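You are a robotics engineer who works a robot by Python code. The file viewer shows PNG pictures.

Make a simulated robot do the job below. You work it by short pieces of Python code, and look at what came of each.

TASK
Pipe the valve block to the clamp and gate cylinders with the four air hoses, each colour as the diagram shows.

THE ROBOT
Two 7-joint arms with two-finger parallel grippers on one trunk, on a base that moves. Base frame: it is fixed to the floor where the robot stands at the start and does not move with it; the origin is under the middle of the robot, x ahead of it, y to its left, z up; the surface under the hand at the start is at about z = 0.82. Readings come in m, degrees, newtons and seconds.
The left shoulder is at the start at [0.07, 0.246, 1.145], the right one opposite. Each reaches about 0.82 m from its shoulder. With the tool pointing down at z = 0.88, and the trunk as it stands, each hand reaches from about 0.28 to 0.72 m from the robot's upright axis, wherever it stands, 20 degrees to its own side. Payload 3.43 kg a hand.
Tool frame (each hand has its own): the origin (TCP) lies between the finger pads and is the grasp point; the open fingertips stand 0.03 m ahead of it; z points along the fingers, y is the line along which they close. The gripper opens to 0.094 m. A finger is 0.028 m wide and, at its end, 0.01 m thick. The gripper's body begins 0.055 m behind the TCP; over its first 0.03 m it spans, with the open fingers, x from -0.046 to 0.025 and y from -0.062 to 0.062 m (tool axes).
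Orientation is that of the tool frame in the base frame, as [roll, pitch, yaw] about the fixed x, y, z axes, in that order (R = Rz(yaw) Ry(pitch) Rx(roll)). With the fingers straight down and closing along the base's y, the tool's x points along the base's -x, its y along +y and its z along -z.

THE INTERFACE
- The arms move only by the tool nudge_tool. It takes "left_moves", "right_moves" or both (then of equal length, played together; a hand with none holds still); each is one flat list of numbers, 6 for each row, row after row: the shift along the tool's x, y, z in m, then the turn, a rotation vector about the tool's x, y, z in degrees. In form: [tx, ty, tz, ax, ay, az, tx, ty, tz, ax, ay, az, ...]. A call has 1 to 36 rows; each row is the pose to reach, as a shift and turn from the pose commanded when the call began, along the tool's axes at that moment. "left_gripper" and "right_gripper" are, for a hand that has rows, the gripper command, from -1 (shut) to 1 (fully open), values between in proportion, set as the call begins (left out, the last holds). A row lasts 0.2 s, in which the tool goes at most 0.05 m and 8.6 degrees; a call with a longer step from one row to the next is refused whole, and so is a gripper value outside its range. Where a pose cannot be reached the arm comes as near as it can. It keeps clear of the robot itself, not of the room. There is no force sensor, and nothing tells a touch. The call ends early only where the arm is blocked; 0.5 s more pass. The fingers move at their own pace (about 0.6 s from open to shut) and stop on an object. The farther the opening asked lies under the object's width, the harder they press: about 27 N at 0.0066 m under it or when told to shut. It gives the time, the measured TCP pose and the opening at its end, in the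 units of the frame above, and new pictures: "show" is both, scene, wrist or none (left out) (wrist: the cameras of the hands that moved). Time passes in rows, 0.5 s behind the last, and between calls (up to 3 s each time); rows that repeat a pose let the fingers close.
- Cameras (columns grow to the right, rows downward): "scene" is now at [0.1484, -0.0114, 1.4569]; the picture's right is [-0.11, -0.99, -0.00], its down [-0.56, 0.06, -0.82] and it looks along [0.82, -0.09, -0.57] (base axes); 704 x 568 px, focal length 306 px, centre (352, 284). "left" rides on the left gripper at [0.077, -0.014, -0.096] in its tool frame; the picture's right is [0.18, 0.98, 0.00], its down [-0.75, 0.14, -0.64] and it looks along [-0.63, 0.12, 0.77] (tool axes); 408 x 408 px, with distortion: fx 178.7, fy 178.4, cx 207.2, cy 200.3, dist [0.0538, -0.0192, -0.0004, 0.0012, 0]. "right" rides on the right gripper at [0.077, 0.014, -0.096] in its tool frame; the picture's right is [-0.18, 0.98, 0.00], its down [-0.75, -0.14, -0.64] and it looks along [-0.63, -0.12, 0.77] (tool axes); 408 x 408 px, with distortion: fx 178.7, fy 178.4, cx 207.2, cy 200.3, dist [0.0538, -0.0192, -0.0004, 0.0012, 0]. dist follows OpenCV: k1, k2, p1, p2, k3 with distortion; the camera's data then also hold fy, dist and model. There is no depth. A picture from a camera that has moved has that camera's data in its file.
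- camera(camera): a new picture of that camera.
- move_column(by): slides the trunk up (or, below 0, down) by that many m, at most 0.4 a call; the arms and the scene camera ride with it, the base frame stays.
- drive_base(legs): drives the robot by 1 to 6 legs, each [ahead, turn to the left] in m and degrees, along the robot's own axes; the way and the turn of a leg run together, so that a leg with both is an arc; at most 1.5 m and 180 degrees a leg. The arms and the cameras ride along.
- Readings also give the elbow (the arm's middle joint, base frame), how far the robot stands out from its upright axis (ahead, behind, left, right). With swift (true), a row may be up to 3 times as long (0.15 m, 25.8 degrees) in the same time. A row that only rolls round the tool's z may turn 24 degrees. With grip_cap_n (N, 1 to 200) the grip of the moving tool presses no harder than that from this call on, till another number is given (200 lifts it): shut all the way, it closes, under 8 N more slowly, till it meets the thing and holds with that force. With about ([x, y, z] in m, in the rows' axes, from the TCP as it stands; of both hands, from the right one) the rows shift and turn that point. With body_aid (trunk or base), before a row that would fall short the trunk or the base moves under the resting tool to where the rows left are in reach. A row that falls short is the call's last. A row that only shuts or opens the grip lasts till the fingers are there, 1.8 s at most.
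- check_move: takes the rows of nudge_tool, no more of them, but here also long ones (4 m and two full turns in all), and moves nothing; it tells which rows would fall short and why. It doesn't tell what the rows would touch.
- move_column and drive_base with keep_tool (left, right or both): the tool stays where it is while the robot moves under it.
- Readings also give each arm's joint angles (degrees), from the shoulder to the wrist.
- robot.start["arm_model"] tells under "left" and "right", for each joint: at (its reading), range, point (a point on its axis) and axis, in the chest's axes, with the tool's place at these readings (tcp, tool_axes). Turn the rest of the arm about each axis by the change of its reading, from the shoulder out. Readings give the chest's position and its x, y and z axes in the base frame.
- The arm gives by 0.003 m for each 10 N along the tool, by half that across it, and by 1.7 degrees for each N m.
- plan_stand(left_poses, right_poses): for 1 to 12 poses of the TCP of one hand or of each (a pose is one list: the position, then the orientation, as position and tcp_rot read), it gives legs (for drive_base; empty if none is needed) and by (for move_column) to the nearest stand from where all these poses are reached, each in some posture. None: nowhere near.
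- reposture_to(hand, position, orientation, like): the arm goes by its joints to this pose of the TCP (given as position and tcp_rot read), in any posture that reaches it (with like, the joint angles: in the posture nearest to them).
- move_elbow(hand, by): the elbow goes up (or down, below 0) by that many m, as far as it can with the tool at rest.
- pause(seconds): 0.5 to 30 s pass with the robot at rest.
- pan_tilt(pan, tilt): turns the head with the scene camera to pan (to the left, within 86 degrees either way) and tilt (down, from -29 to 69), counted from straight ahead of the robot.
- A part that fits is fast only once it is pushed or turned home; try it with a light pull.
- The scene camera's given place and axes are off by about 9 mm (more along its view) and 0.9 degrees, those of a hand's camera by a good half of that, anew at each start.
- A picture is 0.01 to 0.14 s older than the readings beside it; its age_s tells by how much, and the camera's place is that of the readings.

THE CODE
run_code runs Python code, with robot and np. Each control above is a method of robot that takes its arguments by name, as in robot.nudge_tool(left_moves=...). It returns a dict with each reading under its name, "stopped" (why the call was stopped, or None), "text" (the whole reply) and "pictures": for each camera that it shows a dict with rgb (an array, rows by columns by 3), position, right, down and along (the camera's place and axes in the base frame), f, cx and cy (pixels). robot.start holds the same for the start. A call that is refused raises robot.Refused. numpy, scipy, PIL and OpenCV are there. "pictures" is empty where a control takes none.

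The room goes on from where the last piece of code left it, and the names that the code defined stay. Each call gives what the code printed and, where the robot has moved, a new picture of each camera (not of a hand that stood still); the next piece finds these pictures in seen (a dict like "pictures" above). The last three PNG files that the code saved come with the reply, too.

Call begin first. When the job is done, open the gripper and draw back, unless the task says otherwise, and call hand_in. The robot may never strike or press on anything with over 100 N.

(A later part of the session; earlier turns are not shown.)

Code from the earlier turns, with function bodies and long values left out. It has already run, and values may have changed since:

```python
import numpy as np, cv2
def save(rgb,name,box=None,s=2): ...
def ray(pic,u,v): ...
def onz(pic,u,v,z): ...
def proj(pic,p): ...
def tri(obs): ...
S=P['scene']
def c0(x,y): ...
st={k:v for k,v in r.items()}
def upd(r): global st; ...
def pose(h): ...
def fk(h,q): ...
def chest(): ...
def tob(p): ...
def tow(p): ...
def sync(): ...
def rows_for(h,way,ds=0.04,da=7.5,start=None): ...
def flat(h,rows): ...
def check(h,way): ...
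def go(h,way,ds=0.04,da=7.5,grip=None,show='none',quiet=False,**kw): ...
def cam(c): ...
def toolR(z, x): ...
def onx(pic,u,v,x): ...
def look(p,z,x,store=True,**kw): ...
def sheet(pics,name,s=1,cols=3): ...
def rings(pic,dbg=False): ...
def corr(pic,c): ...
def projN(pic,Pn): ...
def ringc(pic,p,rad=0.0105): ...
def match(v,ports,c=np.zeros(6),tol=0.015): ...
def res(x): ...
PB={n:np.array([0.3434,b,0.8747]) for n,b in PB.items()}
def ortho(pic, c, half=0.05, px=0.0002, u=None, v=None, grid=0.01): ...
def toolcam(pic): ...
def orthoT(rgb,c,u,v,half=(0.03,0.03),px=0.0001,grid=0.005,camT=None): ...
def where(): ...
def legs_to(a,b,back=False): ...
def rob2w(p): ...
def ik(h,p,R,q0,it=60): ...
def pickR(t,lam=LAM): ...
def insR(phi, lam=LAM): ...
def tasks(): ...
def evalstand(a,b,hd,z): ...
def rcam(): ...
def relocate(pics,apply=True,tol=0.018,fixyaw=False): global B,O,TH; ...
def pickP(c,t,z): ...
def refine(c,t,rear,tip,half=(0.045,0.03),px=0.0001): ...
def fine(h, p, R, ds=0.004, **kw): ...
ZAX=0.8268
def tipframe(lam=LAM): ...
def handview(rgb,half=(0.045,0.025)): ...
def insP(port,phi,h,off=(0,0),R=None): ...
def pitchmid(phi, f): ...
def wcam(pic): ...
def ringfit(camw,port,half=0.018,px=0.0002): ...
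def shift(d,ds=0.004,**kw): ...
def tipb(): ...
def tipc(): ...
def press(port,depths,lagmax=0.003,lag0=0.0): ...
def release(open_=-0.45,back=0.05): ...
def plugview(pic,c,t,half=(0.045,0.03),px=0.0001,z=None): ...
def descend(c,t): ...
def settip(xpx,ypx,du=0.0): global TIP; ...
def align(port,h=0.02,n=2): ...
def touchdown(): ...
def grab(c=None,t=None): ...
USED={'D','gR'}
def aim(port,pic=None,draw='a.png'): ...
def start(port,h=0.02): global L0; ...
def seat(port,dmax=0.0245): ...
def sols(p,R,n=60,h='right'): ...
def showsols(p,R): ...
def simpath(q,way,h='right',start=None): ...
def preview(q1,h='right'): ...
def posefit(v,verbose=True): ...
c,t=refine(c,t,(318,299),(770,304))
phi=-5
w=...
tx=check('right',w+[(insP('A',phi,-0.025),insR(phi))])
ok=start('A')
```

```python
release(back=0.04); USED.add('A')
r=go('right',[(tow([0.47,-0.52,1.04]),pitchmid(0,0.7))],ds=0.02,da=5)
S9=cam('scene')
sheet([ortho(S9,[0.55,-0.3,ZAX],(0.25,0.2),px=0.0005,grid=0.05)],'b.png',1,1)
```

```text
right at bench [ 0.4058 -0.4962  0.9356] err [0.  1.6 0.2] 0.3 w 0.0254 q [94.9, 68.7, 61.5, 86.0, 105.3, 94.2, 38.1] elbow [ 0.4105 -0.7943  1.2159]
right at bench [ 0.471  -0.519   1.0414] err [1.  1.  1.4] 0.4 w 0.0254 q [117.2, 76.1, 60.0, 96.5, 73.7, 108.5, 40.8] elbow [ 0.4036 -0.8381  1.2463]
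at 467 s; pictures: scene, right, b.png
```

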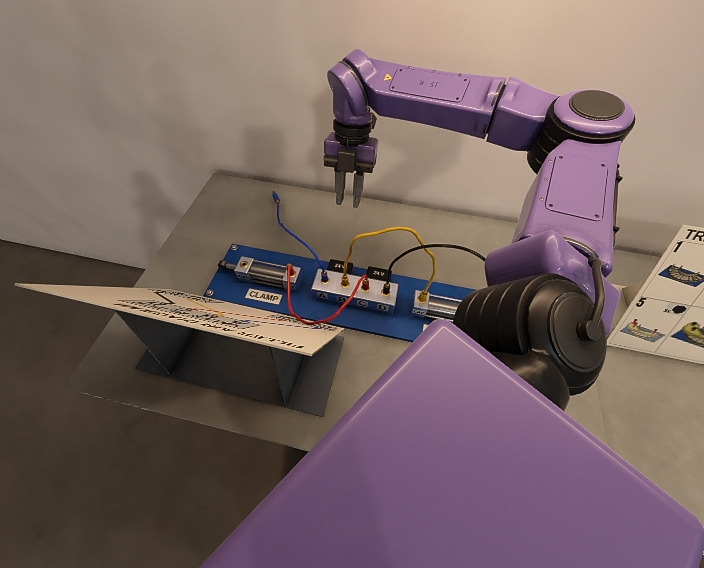

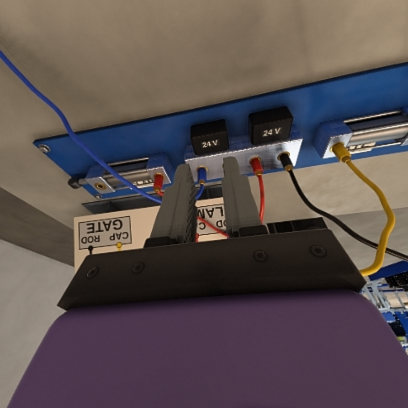

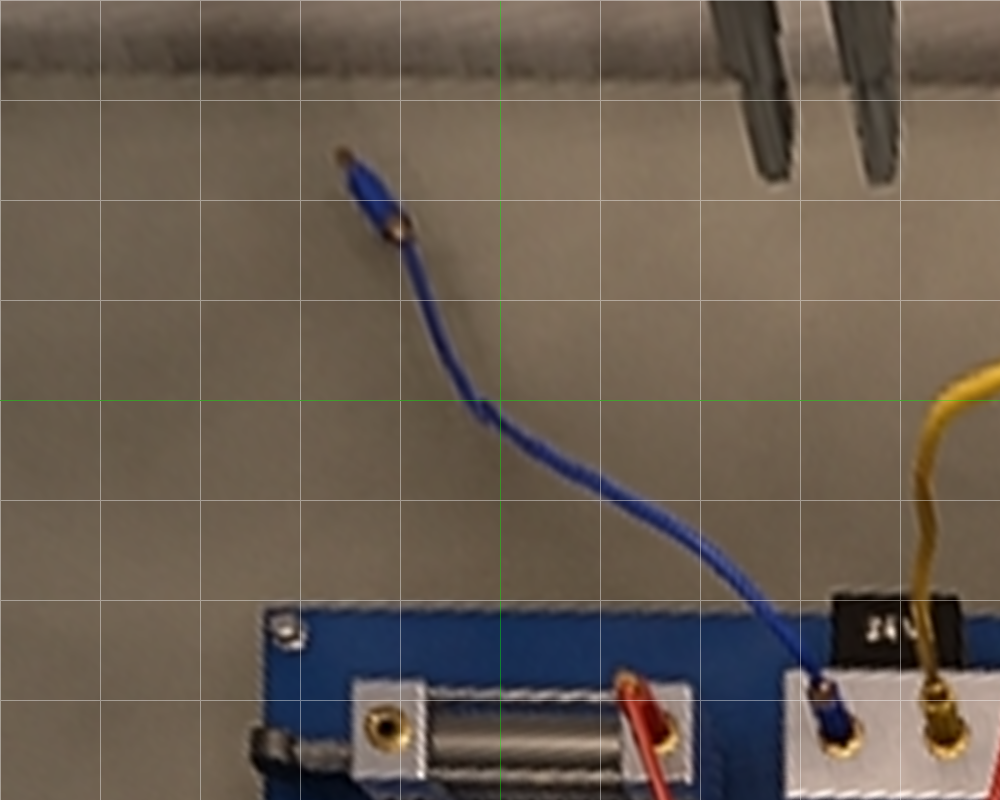

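```python
c=np.array([0.638,-0.248]); t=np.array([0.79,0.61]); print(st['chest position'])
w=[(tow([0.55,-0.36,1.06]),pitchmid(25,0.3)),(pickP(c,t,0.94),pickR(t))]
for phi in(-10,-30):
    wy=[(pickP(c,t,0.846),pickR(t)),(tow([0.55,-0.29,0.94]),pitchmid(25,0.15)),(tow([0.47,-0.31,0.99]),pitchmid(0,0.55)),(insP('cR',phi,0.055,(0.06,-0.02)),insR(phi)),(insP('cR',phi,-0.026),insR(phi))]
    print(phi,check('right',w+wy))
simpath(np.array(st['right_joint angles']),w+wy)
```

```text
[0.2138, -0.2198, 1.2172]
-10 every row is in reach
-30 every row is in reach
0 [117.  72.  60.  94.  72. 105.  40.] [ 0.4  -0.82  1.26]
3 [114.  61.  62.  87.  67.  94.  39.] [ 0.41 -0.76  1.27]
6 [111.  52.  62.  79.  61.  82.  37.] [ 0.4  -0.71  1.28]
9 [99. 46. 64. 71. 53. 61. 47.] [ 0.4  -0.68  1.24]
12 [86. 36. 66. 53. 43. 39. 60.] [ 0.38 -0.64  1.19]
15 [76. 29. 67. 39. 43. 30. 64.] [ 0.36 -0.61  1.14]
18 [82. 34. 65. 53. 42. 43. 65.] [ 0.37 -0.63  1.17]
21 [93. 38. 63. 68. 46. 63. 62.] [ 0.39 -0.64  1.22]
24 [96. 37. 67. 65. 62. 79. 54.] [ 0.38 -0.64  1.23]
27 [97. 35. 70. 59. 74. 95. 51.] [ 0.38 -0.63  1.24]
30 [91. 39. 78. 57. 86. 95. 56.] [ 0.39 -0.65  1.22]
33 [84. 45. 86. 60. 98. 92. 64.] [ 0.4  -0.67  1.19]
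36 [ 77.  45.  89.  64. 104.  82.  70.] [ 0.39 -0.68  1.17]
38 [ 73.  43.  89.  65. 104.  76.  73.] [ 0.39 -0.67  1.15]
at 467 s; pictures: scene
```

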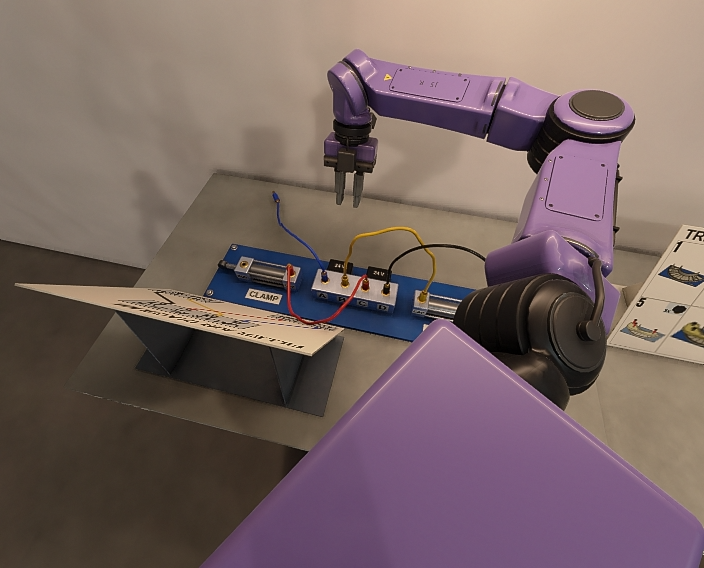

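```python
r=go('right',w,ds=0.025,da=5,grip=-0.1)
v=rcam(); save(plugview(v,c,t,(0.09,0.06),0.0002),'a.png',None,1)
```

```text
right at bench [ 0.6216 -0.2596  0.94  ] err [1.  1.8 0. ] 0.54 w 0.0427 q [84.5, 36.0, 67.8, 51.9, 42.0, 39.3, 58.8] elbow [ 0.3821 -0.6338  1.1842]
at 470 s; pictures: scene, right, a.png
```

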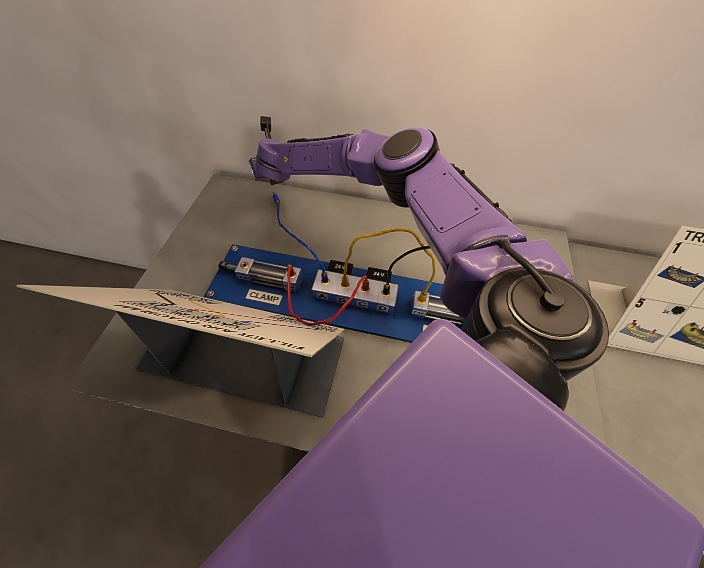

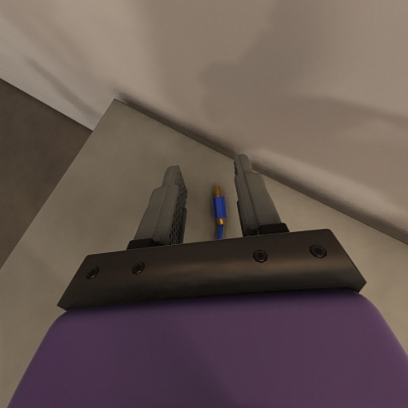

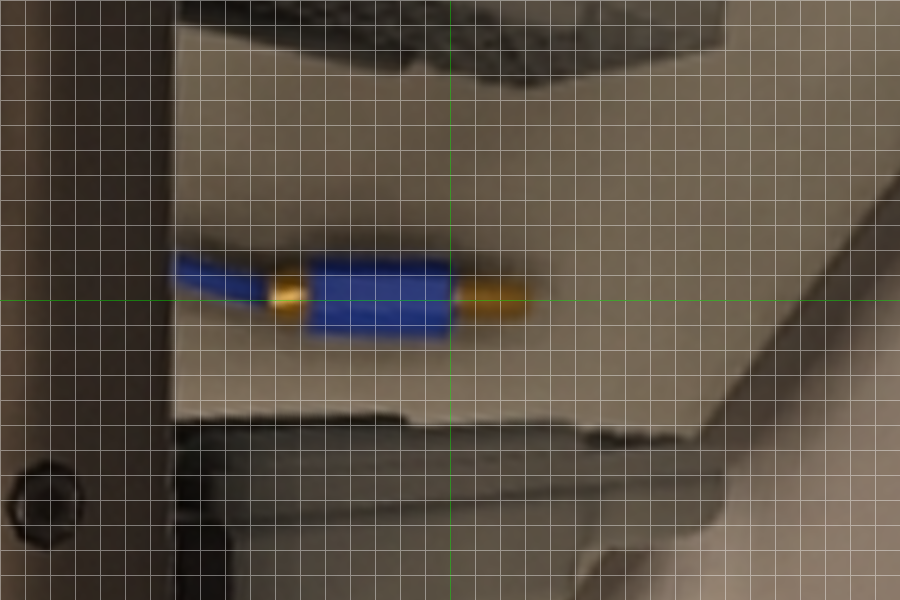

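```python
c,t=refine(c,t,(308,294),(532,300),(0.09,0.06),0.0002); print(c,t)
r=go('right',[(pickP(c,t,0.90),pickR(t))],ds=0.02)
v=descend(c,t)
```

```text
len 0.0448
[ 0.626  -0.2562] [0.8076 0.5897]
right at bench [ 0.6091 -0.2693  0.9002] err [ 0.9 -0.1  0.2] 0.34 w 0.0427 q [80.8, 35.2, 66.9, 52.5, 34.5, 39.2, 68.5] elbow [ 0.3767 -0.6339  1.1699]
right at bench [ 0.608  -0.2696  0.8558] err [-0.3 -0.4 -0.2] 0.38 w 0.0427 q [74.8, 30.5, 67.7, 43.6, 34.1, 33.9, 71.6] elbow [ 0.3625 -0.6192  1.1404]
at 473 s; pictures: scene, right, a.png
```

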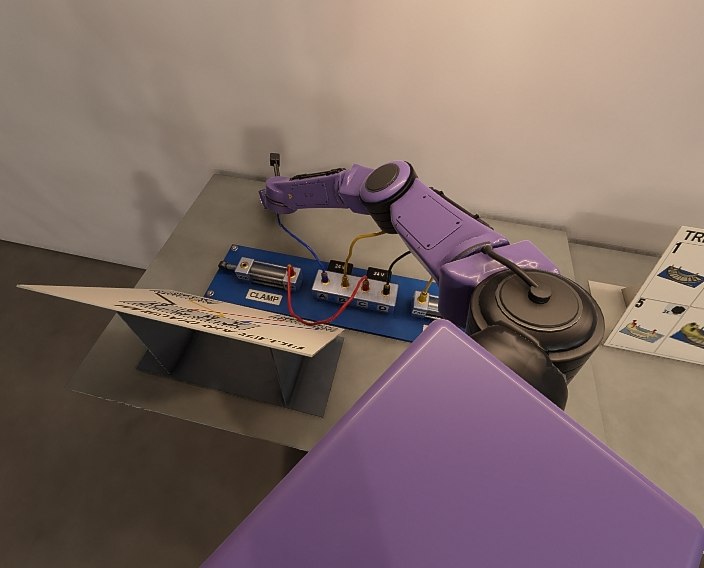

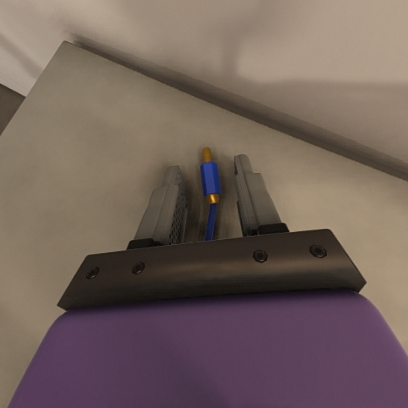

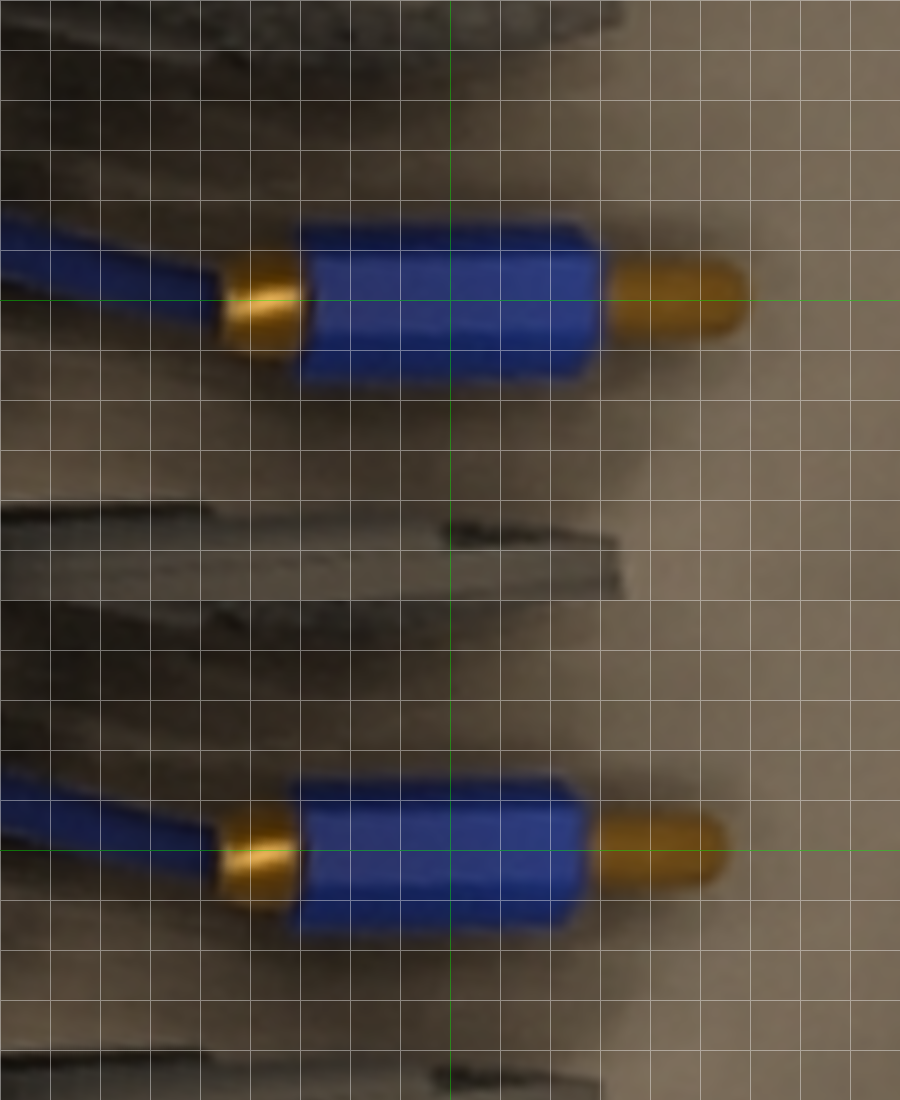

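```python
v=grab()
phi=-12
w=[(tow([0.55,-0.28,0.94]),pitchmid(28,0.15)),(tow([0.47,-0.29,0.99]),pitchmid(8,0.55)),(insP('cR',phi,0.055,(0.04,-0.01)),insR(phi)),(insP('cR',phi,0.04),insR(phi))]
tx=check('right',w+[(insP('cR',phi,-0.026),insR(phi))]); print(tx)
if 'every row' in tx and 0.013<st['right_gripper_width']<0.016:
    r=go('right',w,ds=0.012,da=4)
    e,v=aim('cR')
```

```text
down at [ 0.6093 -0.2685  0.85  ] cmd [ 0.6083 -0.2692  0.8493]
right at bench [ 0.6086 -0.2691  0.851 ] err [0.4 0.1 1.7] 0.35 w 0.0146 q [73.6, 29.3, 67.9, 41.2, 34.1, 32.6, 72.2] elbow [ 0.3565 -0.6151  1.1332]
right at bench [ 0.6091 -0.2683  0.8742] err [ 0.8  0.9 -0.1] 0.17 w 0.0146 q [77.4, 32.6, 67.1, 47.7, 33.7, 36.0, 71.1] elbow [ 0.3654 -0.6257  1.1522]
every row is in reach
right at bench [ 0.3657 -0.2901  0.971 ] err [-0.8  1.6  1.5] 0.56 w 0.0145 q [81.3, 34.6, 86.5, 52.6, 99.2, 99.6, 50.7] elbow [ 0.3756 -0.6236  1.1782]
 rings [('cR', 0.79)] dx [ 2.1  0.9 -1.8] res 0.2
cR tip-port mm [ 1.3  2.8 39.7] by readings [-0.8  2.  41.5] cmd [ 0. -0. 40.]
at 485 s; pictures: scene, right, b.png, a.png
```

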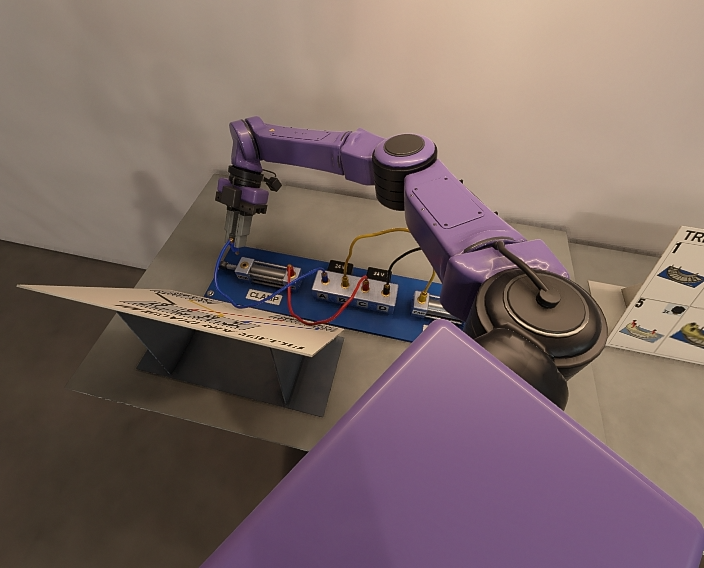

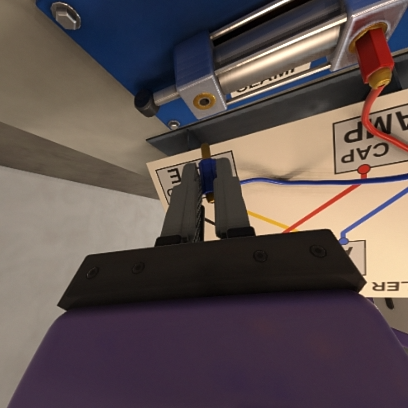

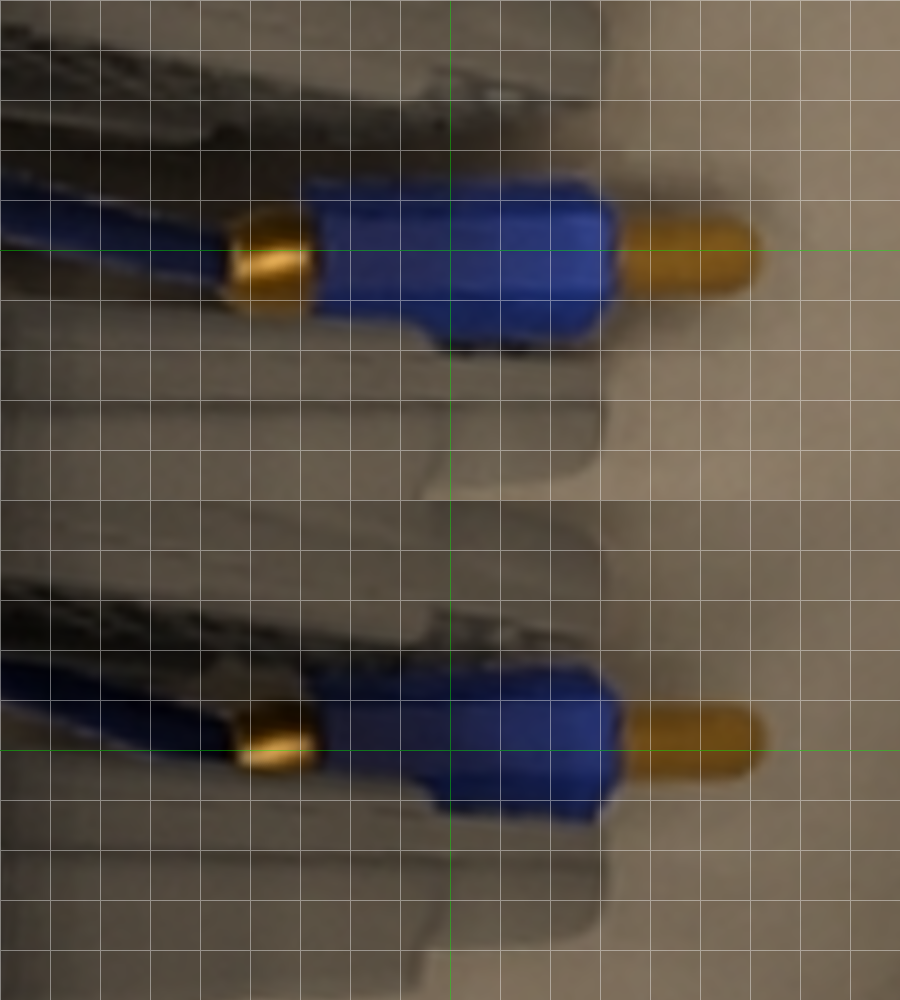

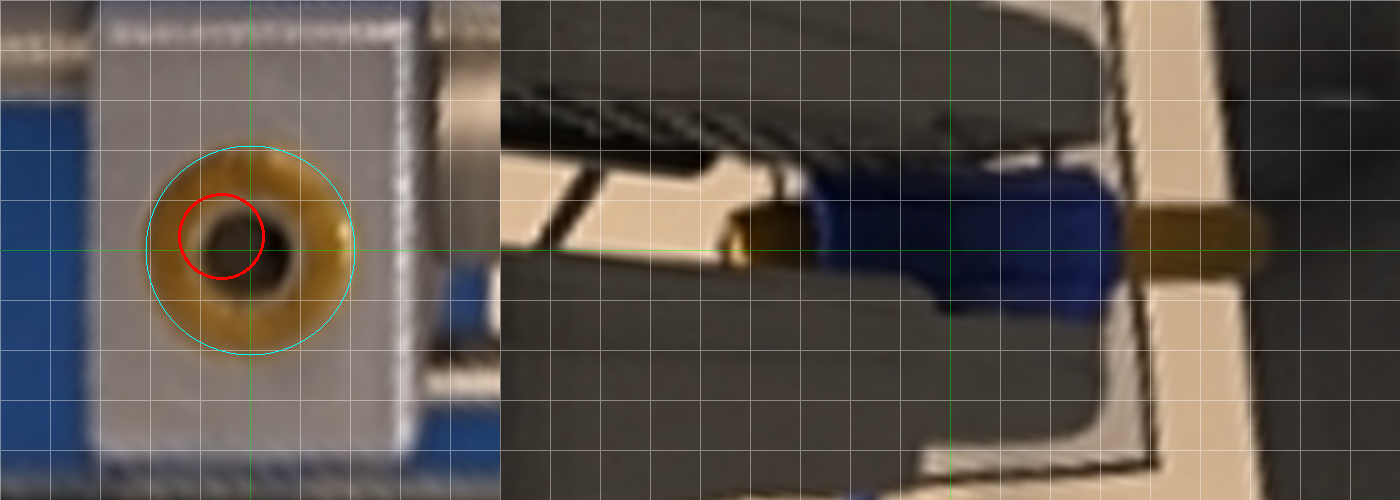

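```python
print('tip now',((tipb()-PB['cR'])*1000).round(1),'w',st['right_gripper_width'])
settip(770,243)
DX0=np.array([0.0015,0.001,-0.0012])
ok=start('cR'); print(ok)
if ok: print(seat('cR'))
```

```text
tip now [-0.8  2.  41.5] w 0.0145
 rings [('cR', 0.8)] dx [ 2.2  0.8 -1.7] res 0.1
cR tip-port mm [ 1.7  3.9 40.6] by readings [-0.6  3.1 42.3] cmd [ 0.2  1.1 40.8]
 rings [('cR', 0.77)] dx [ 1.   1.2 -0.8] res 0.1
cR tip-port mm [-0.1 -0.1 28.8] by readings [-1.1 -1.4 29.5] cmd [-1.4 -2.8 30.2]
 rings [('cR', 0.78)] dx [ 0.9  0.8 -0.8] res 0.1
cR tip-port mm [-0.8  0.4 19.6] by readings [-1.6 -0.4 20.3] cmd [-1.4 -2.7 20.8]
 rings [('cR', 0.78)] dx [ 0.9  0.6 -0.8] res 0.1
cR tip-port mm [ 0.5 -0.8 14.2] by readings [-0.4 -1.4 15.1] cmd [-1.1 -2.9 15. ]
off [[ 1.4  2.8 -0.2]
 [ 1.3  2.7 -1.4]
 [ 0.6  3.1 -1.2]]
asked depth -3.0  tip [-0.1 -2.1  4. ] lag 1.0 w 0.0145
asked depth 2.0  tip [-1.1 -1.7 -1.1] lag 0.9 w 0.0145
asked depth 5.0  tip [-1.6 -1.5 -4.8] lag 0.2 w 0.0145
asked depth 8.0  tip [-0.6 -0.4 -5.5] lag 2.5 w 0.0145
asked depth 11.0  tip [-1.5  0.4 -8.4] lag 2.6 w 0.0145
True
asked depth 15.0  tip [ -1.5  -0.7 -10.7] lag 4.3 w 0.0145
asked depth 18.0  tip [ -1.2  -1.1 -10.9] lag 7.1 w 0.0145
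asked depth 20.0  tip [ -1.3  -1.3 -11.9] lag 8.1 w 0.0145
asked depth 21.5  tip [ -1.2  -0.5 -16.1] lag 5.4 w 0.0145
asked depth 23.0  tip [ -1.2  -0.5 -16.2] lag 6.8 w 0.0145
asked depth 24.5  tip [ -0.4  -0.2 -16.9] lag 7.6 w 0.0145
asked depth 14.5  tip [ -0.3  -0.4 -17. ] lag -2.5 w 0.0145
asked depth 23.0  tip [ -0.4  -0.3 -16.9] lag 6.1 w 0.0145
asked depth 17.8  tip [ -0.2  -0.4 -17.1] lag 0.7 w 0.0145
True
at 497 s; pictures: scene, right, b.png, a.png
```

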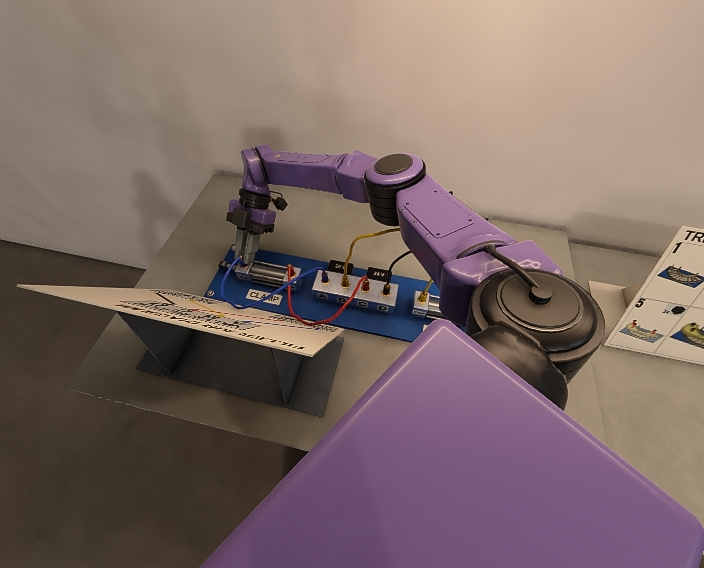

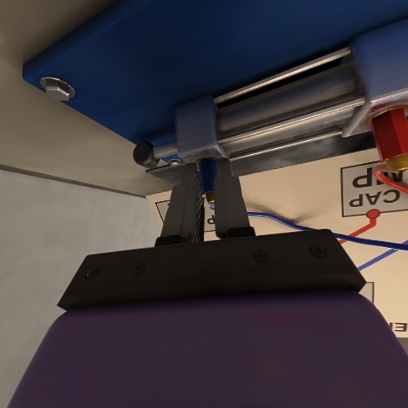

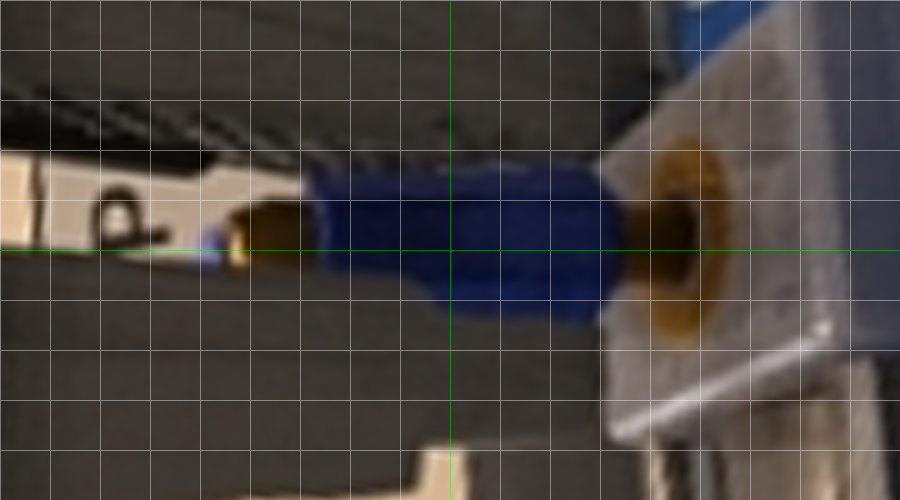

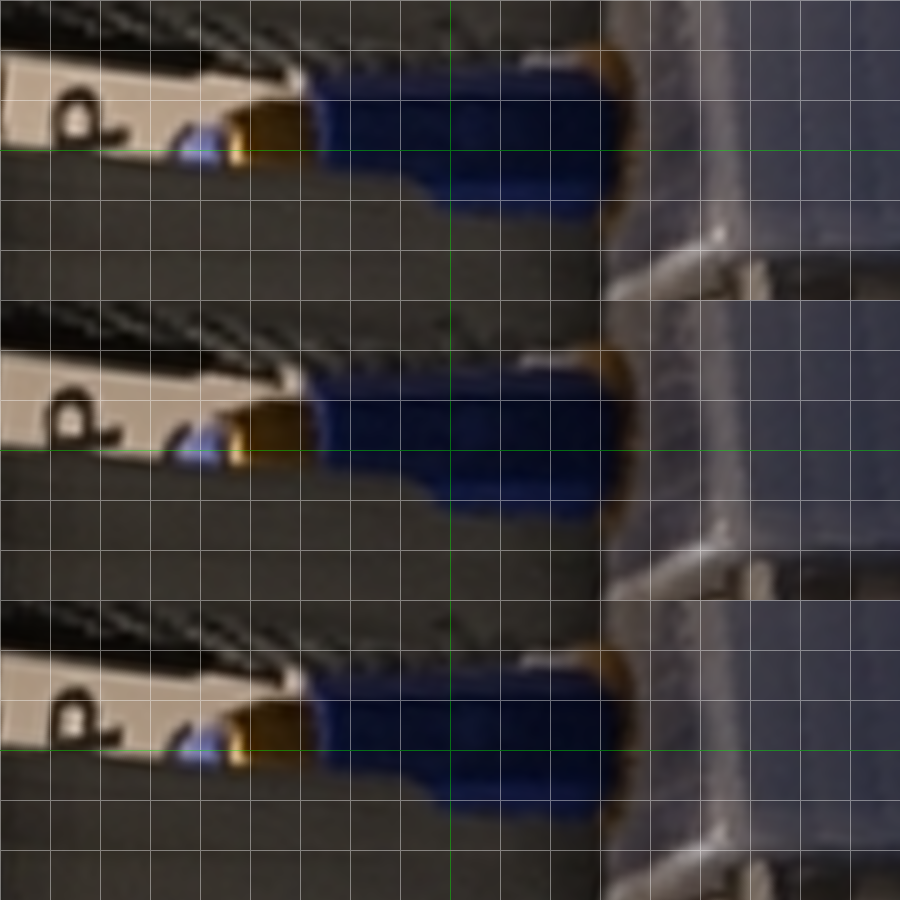

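```python
release(back=0.035); USED.add('cR')
INS={}
def inspect_at(p,phi,key):
    w=[(tow(p),insR(phi))]
    tx=check('right',w)
    if 'every row' not in tx: print(key,tx); return
    r=go('right',w,ds=0.02,da=5,grip=1 if key!='x' else None)
    if not r.get('bad'): INS[key]=rcam()
inspect_at([0.435,-0.35,0.95],-25,'x')
inspect_at([0.435,-0.37,0.95],-25,'L')
inspect_at([0.44,-0.565,0.95],0,'M')
inspect_at([0.45,-0.775,0.95],0,'R')
def wallview(v,b,half=0.11): return ortho(wcam(v),[0.3434,b,0.895],(half,0.035),0.00016,u=[0,1,0],v=[0,0,1],grid=0.01)
sheet([wallview(INS[k],b) for k,b in(('L',-0.35),('M',-0.563),('R',-0.775)) if k in INS],'a.png',1,1)
```

```text
right at bench [ 0.3993 -0.3015  0.9341] err [-0.1  1.5  1.2] 0.54 w 0.0256 q [78.4, 30.8, 84.3, 40.0, 99.5, 103.2, 40.0] elbow [ 0.3646 -0.6127  1.1636]
right at bench [ 0.4357 -0.3484  0.9504] err [0.7 1.6 0.4] 0.32 w 0.0256 q [77.9, 48.5, 89.1, 59.7, 101.0, 93.0, 57.2] elbow [ 0.3987 -0.6926  1.1721]
right at bench [ 0.4345 -0.3679  0.9494] err [-0.5  2.1 -0.6] 0.47 w 0.0935 q [77.3, 53.1, 89.3, 65.4, 101.6, 91.3, 58.2] elbow [ 0.4055 -0.7157  1.1715]
right at bench [ 0.4384 -0.565   0.9507] err [-1.6  0.   0.7] 0.33 w 0.0935 q [82.3, 78.4, 79.5, 86.2, 89.5, 110.6, 24.4] elbow [ 0.4017 -0.8406  1.1994]
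right at bench [ 0.4482 -0.7746  0.9507] err [-1.8  0.4  0.7] 0.4 w 0.0935 q [80.0, 107.4, 76.4, 94.9, 77.5, 119.4, 0.1] elbow [ 0.3312 -0.9675  1.2288]
at 507 s; pictures: scene, right, a.png
```

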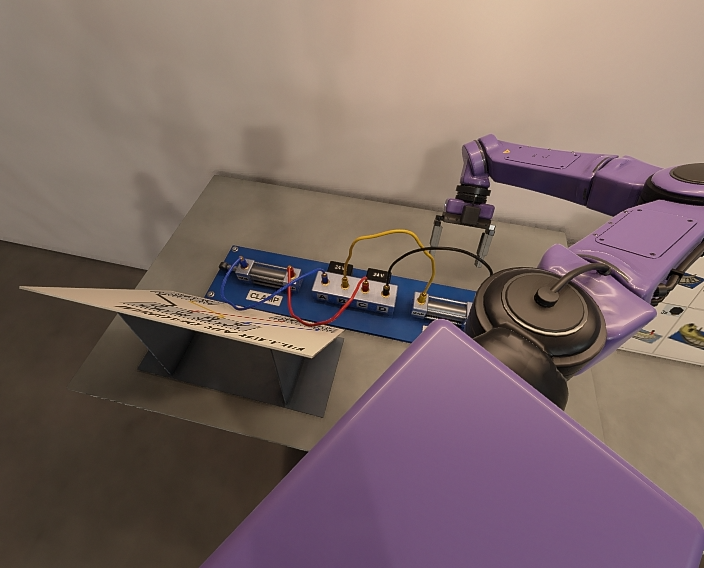

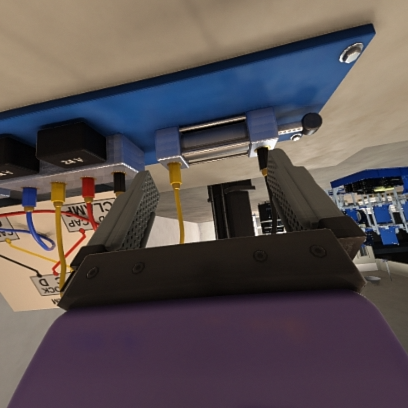

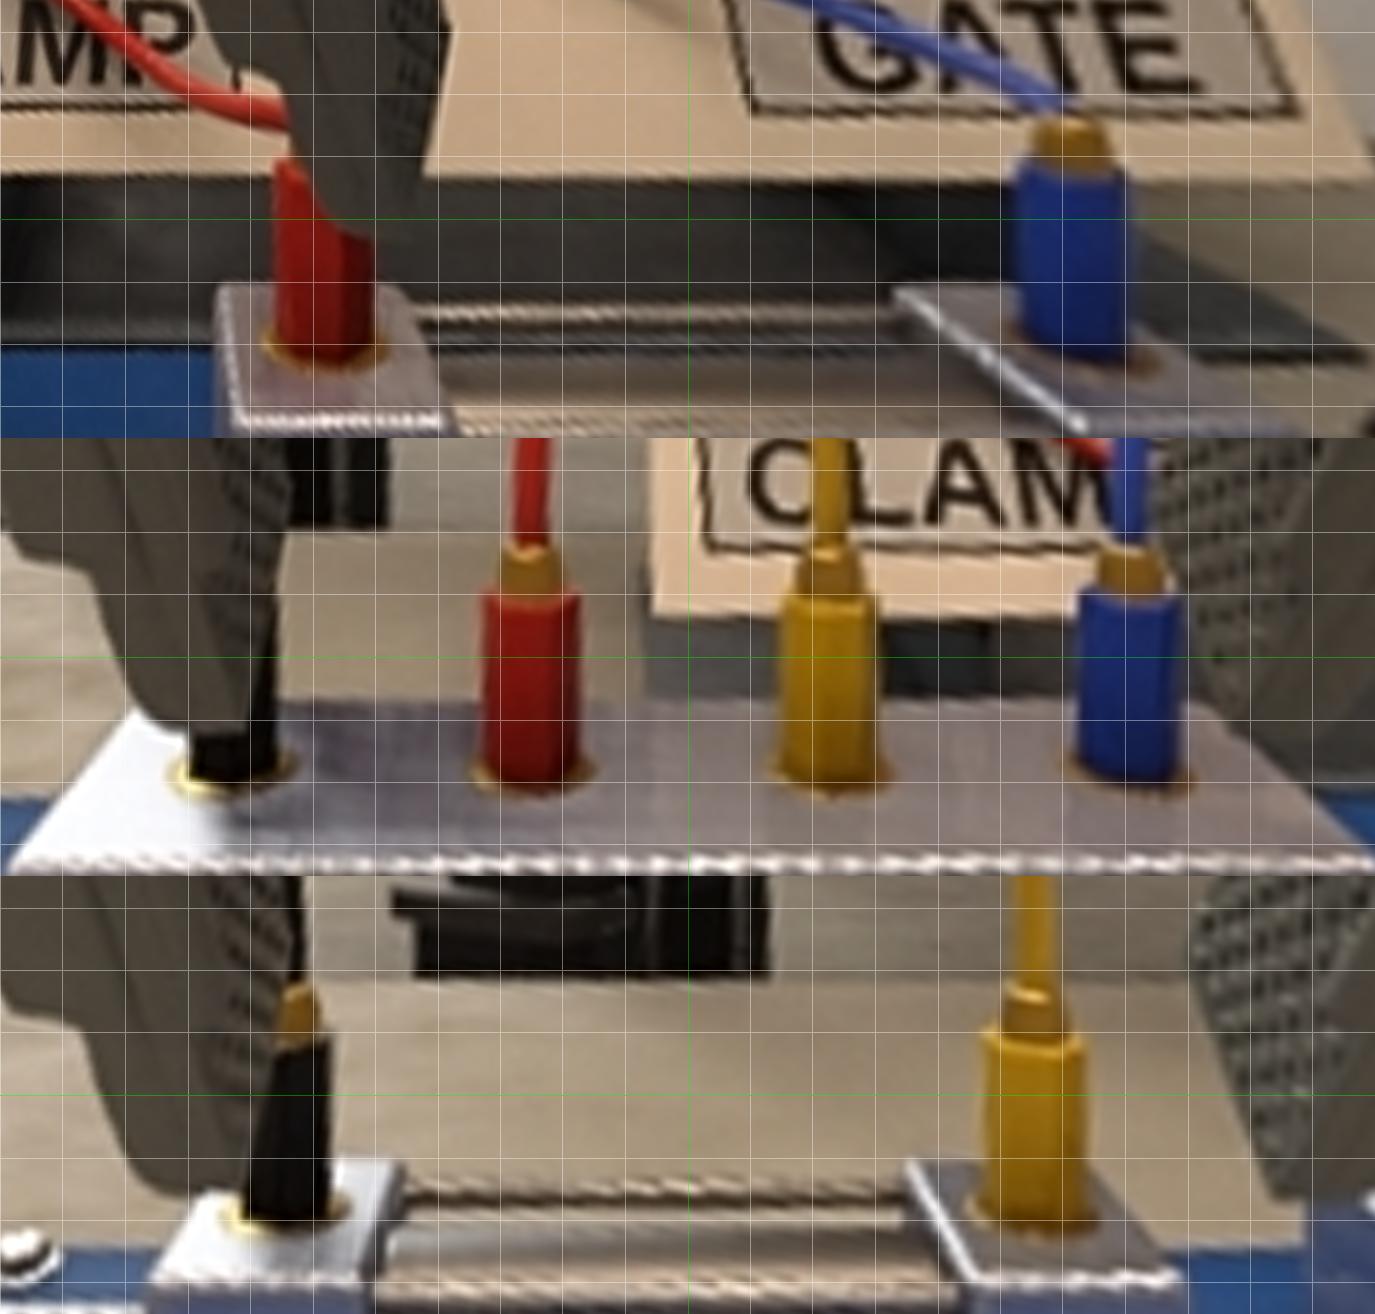

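```python
inspect_at([0.45,-0.80,0.95],0,'R2')
inspect_at([0.45,-0.61,0.95],0,'M2')
sheet([wallview(INS[k],b) for k,b in(('M2',-0.60),('R2',-0.775))]+[wallview(INS['x'],-0.35)],'a.png',1,1)
```

```text
right at bench [ 0.4496 -0.7999  0.9516] err [-0.4  0.1  1.6] 0.4 w 0.0935 q [78.9, 110.3, 76.5, 94.5, 76.1, 120.4, -3.8] elbow [ 0.3191 -0.9772  1.2303]
right at bench [ 0.4502 -0.609   0.9504] err [0.2 1.  0.4] 0.4 w 0.0935 q [86.5, 84.0, 73.1, 87.5, 88.2, 111.6, 19.1] elbow [ 0.3904 -0.8681  1.2147]
at 511 s; pictures: scene, right, a.png
```

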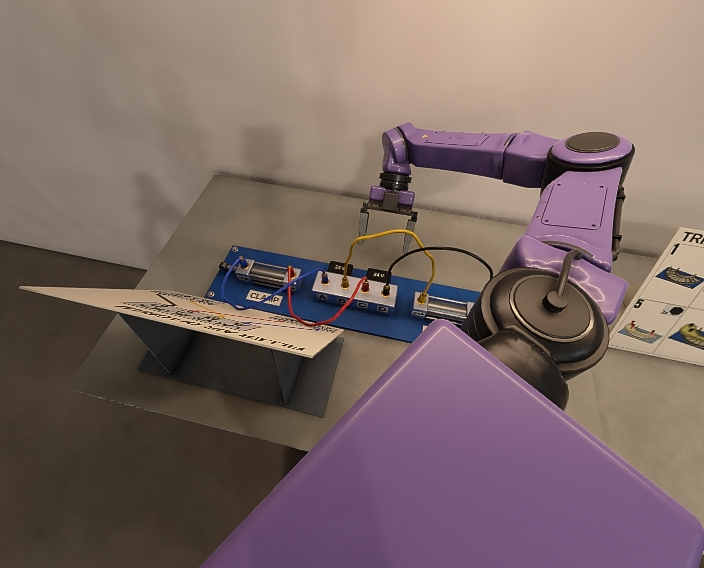

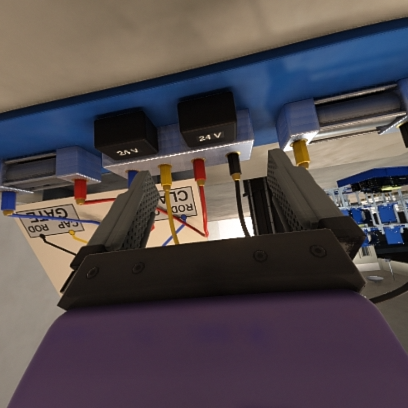

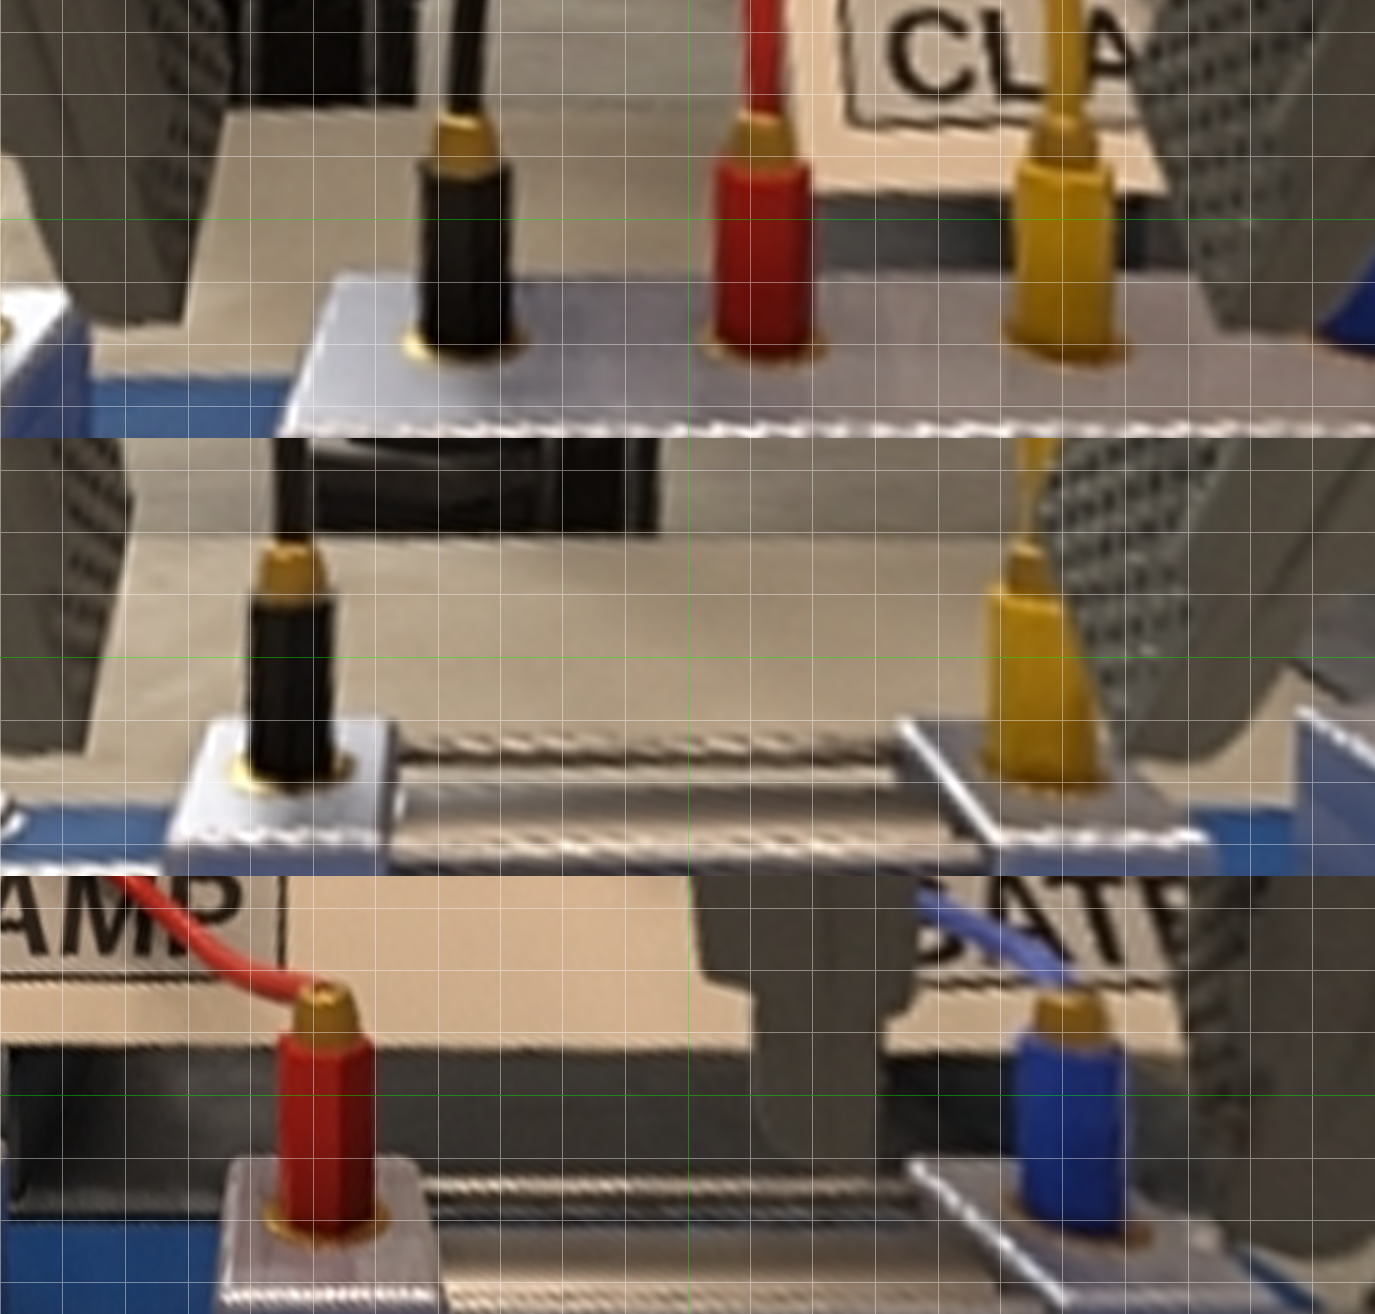

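```python
w=[(tow([0.52,-0.63,1.05]),pitchmid(0,0.7)),(tow([0.50,-0.66,1.22]),pitchmid(0,0.45))]
tx=check('right',w); print(tx)
if 'every row' in tx:
    r=go('right',w,ds=0.025,da=5,grip=1)
    up=st['trunk travel left (down, up)'][1]
    if up>0.01: upd(robot.move_column(by=float(up-0.004)))
    print('left',tob(pose('left')[0]),'right',tob(pose('right')[0]))
    r=upd(robot.drive_base(legs=[[0,-35]])); print(r['stopped'],where()); sync()
    r=upd(robot.pan_tilt(pan=-20,tilt=58)); sync()
    F=r['pictures']['scene']; save(F['rgb'],'a.png',(100,190,460,370),4)
    print('left',tob(pose('left')[0]),'right',tob(pose('right')[0]))
```

```text
every row is in reach
right at bench [ 0.4982 -0.6583  1.2214] err [-1.8  1.7  1.4] 0.41 w 0.0935 q [103.9, 96.2, 108.6, 110.8, 17.3, 162.9, -3.4] elbow [ 0.3628 -0.9226  1.2334]
left [-0.1602 -0.2811  1.3062] right [ 0.4988 -0.6587  1.2512]
None (np.float64(-0.12321102610663791), np.float64(-0.6893448578510972), 22.400000000000002)
left [ 0.081  -0.335   1.3067] right [ 0.4035 -1.0227  1.2519]
at 518 s; pictures: scene, right, left, a.png
```

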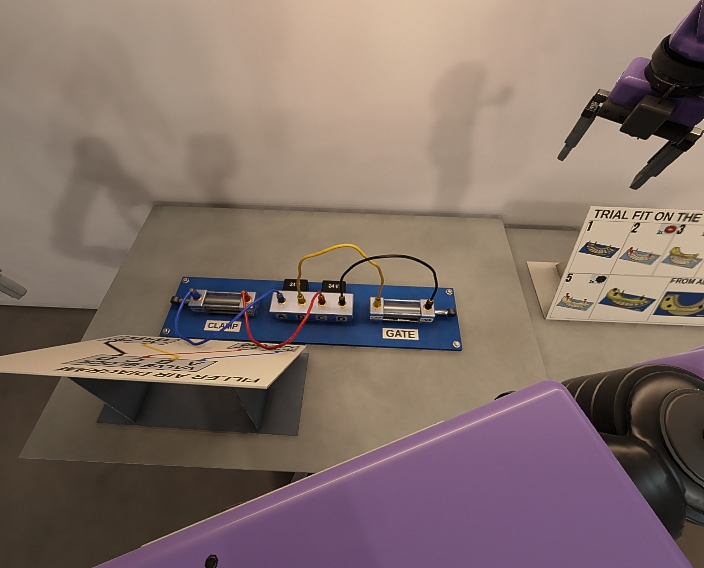

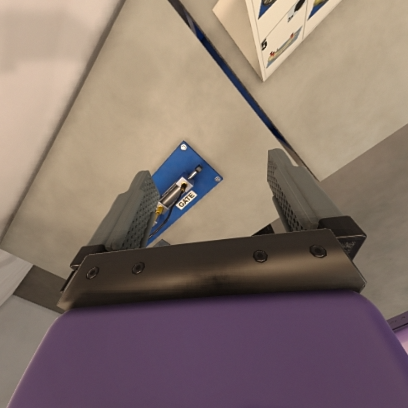

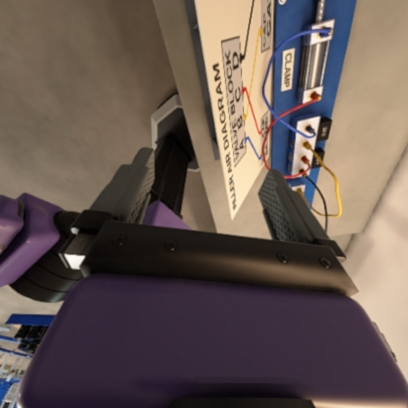

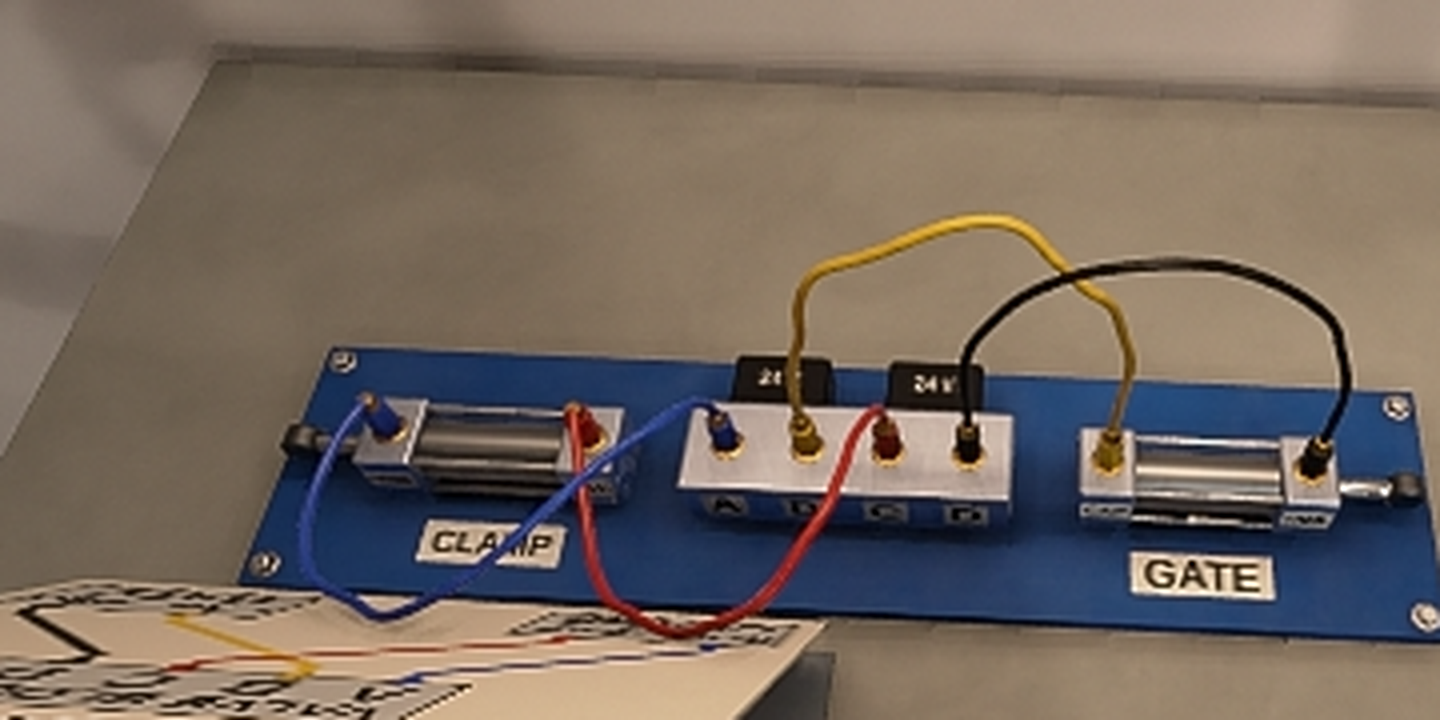

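```python
print('stand front corners now',tob(onz(F,97,422,0.822)),tob(onz(F,298,435,0.822)))
print('at the start',tob(onz(S,224,407,0.822)),tob(onz(S,410,459,0.822)))
r=upd(robot.drive_base(legs=[[-0.2,0]])); print(r['stopped'],where())
upd(robot.pause(seconds=3))
r=upd(robot.pan_tilt(pan=-18,tilt=45)); print(st['left_gripper_width'],st['right_gripper_width'])
save(r['pictures']['scene']['rgb'],'a.png',(160,200,480,380),4)
```

```text
stand front corners now [ 0.0738 -0.1204  0.822 ] [ 0.0662 -0.5522  0.822 ]
at the start [ 0.0711 -0.126   0.822 ] [ 0.064 -0.554  0.822]
None (np.float64(-0.3084292813587598), np.float64(-0.7698229786129529), 22.2)
0.0937 0.0935
at 525 s; pictures: scene, right, left, a.png
```

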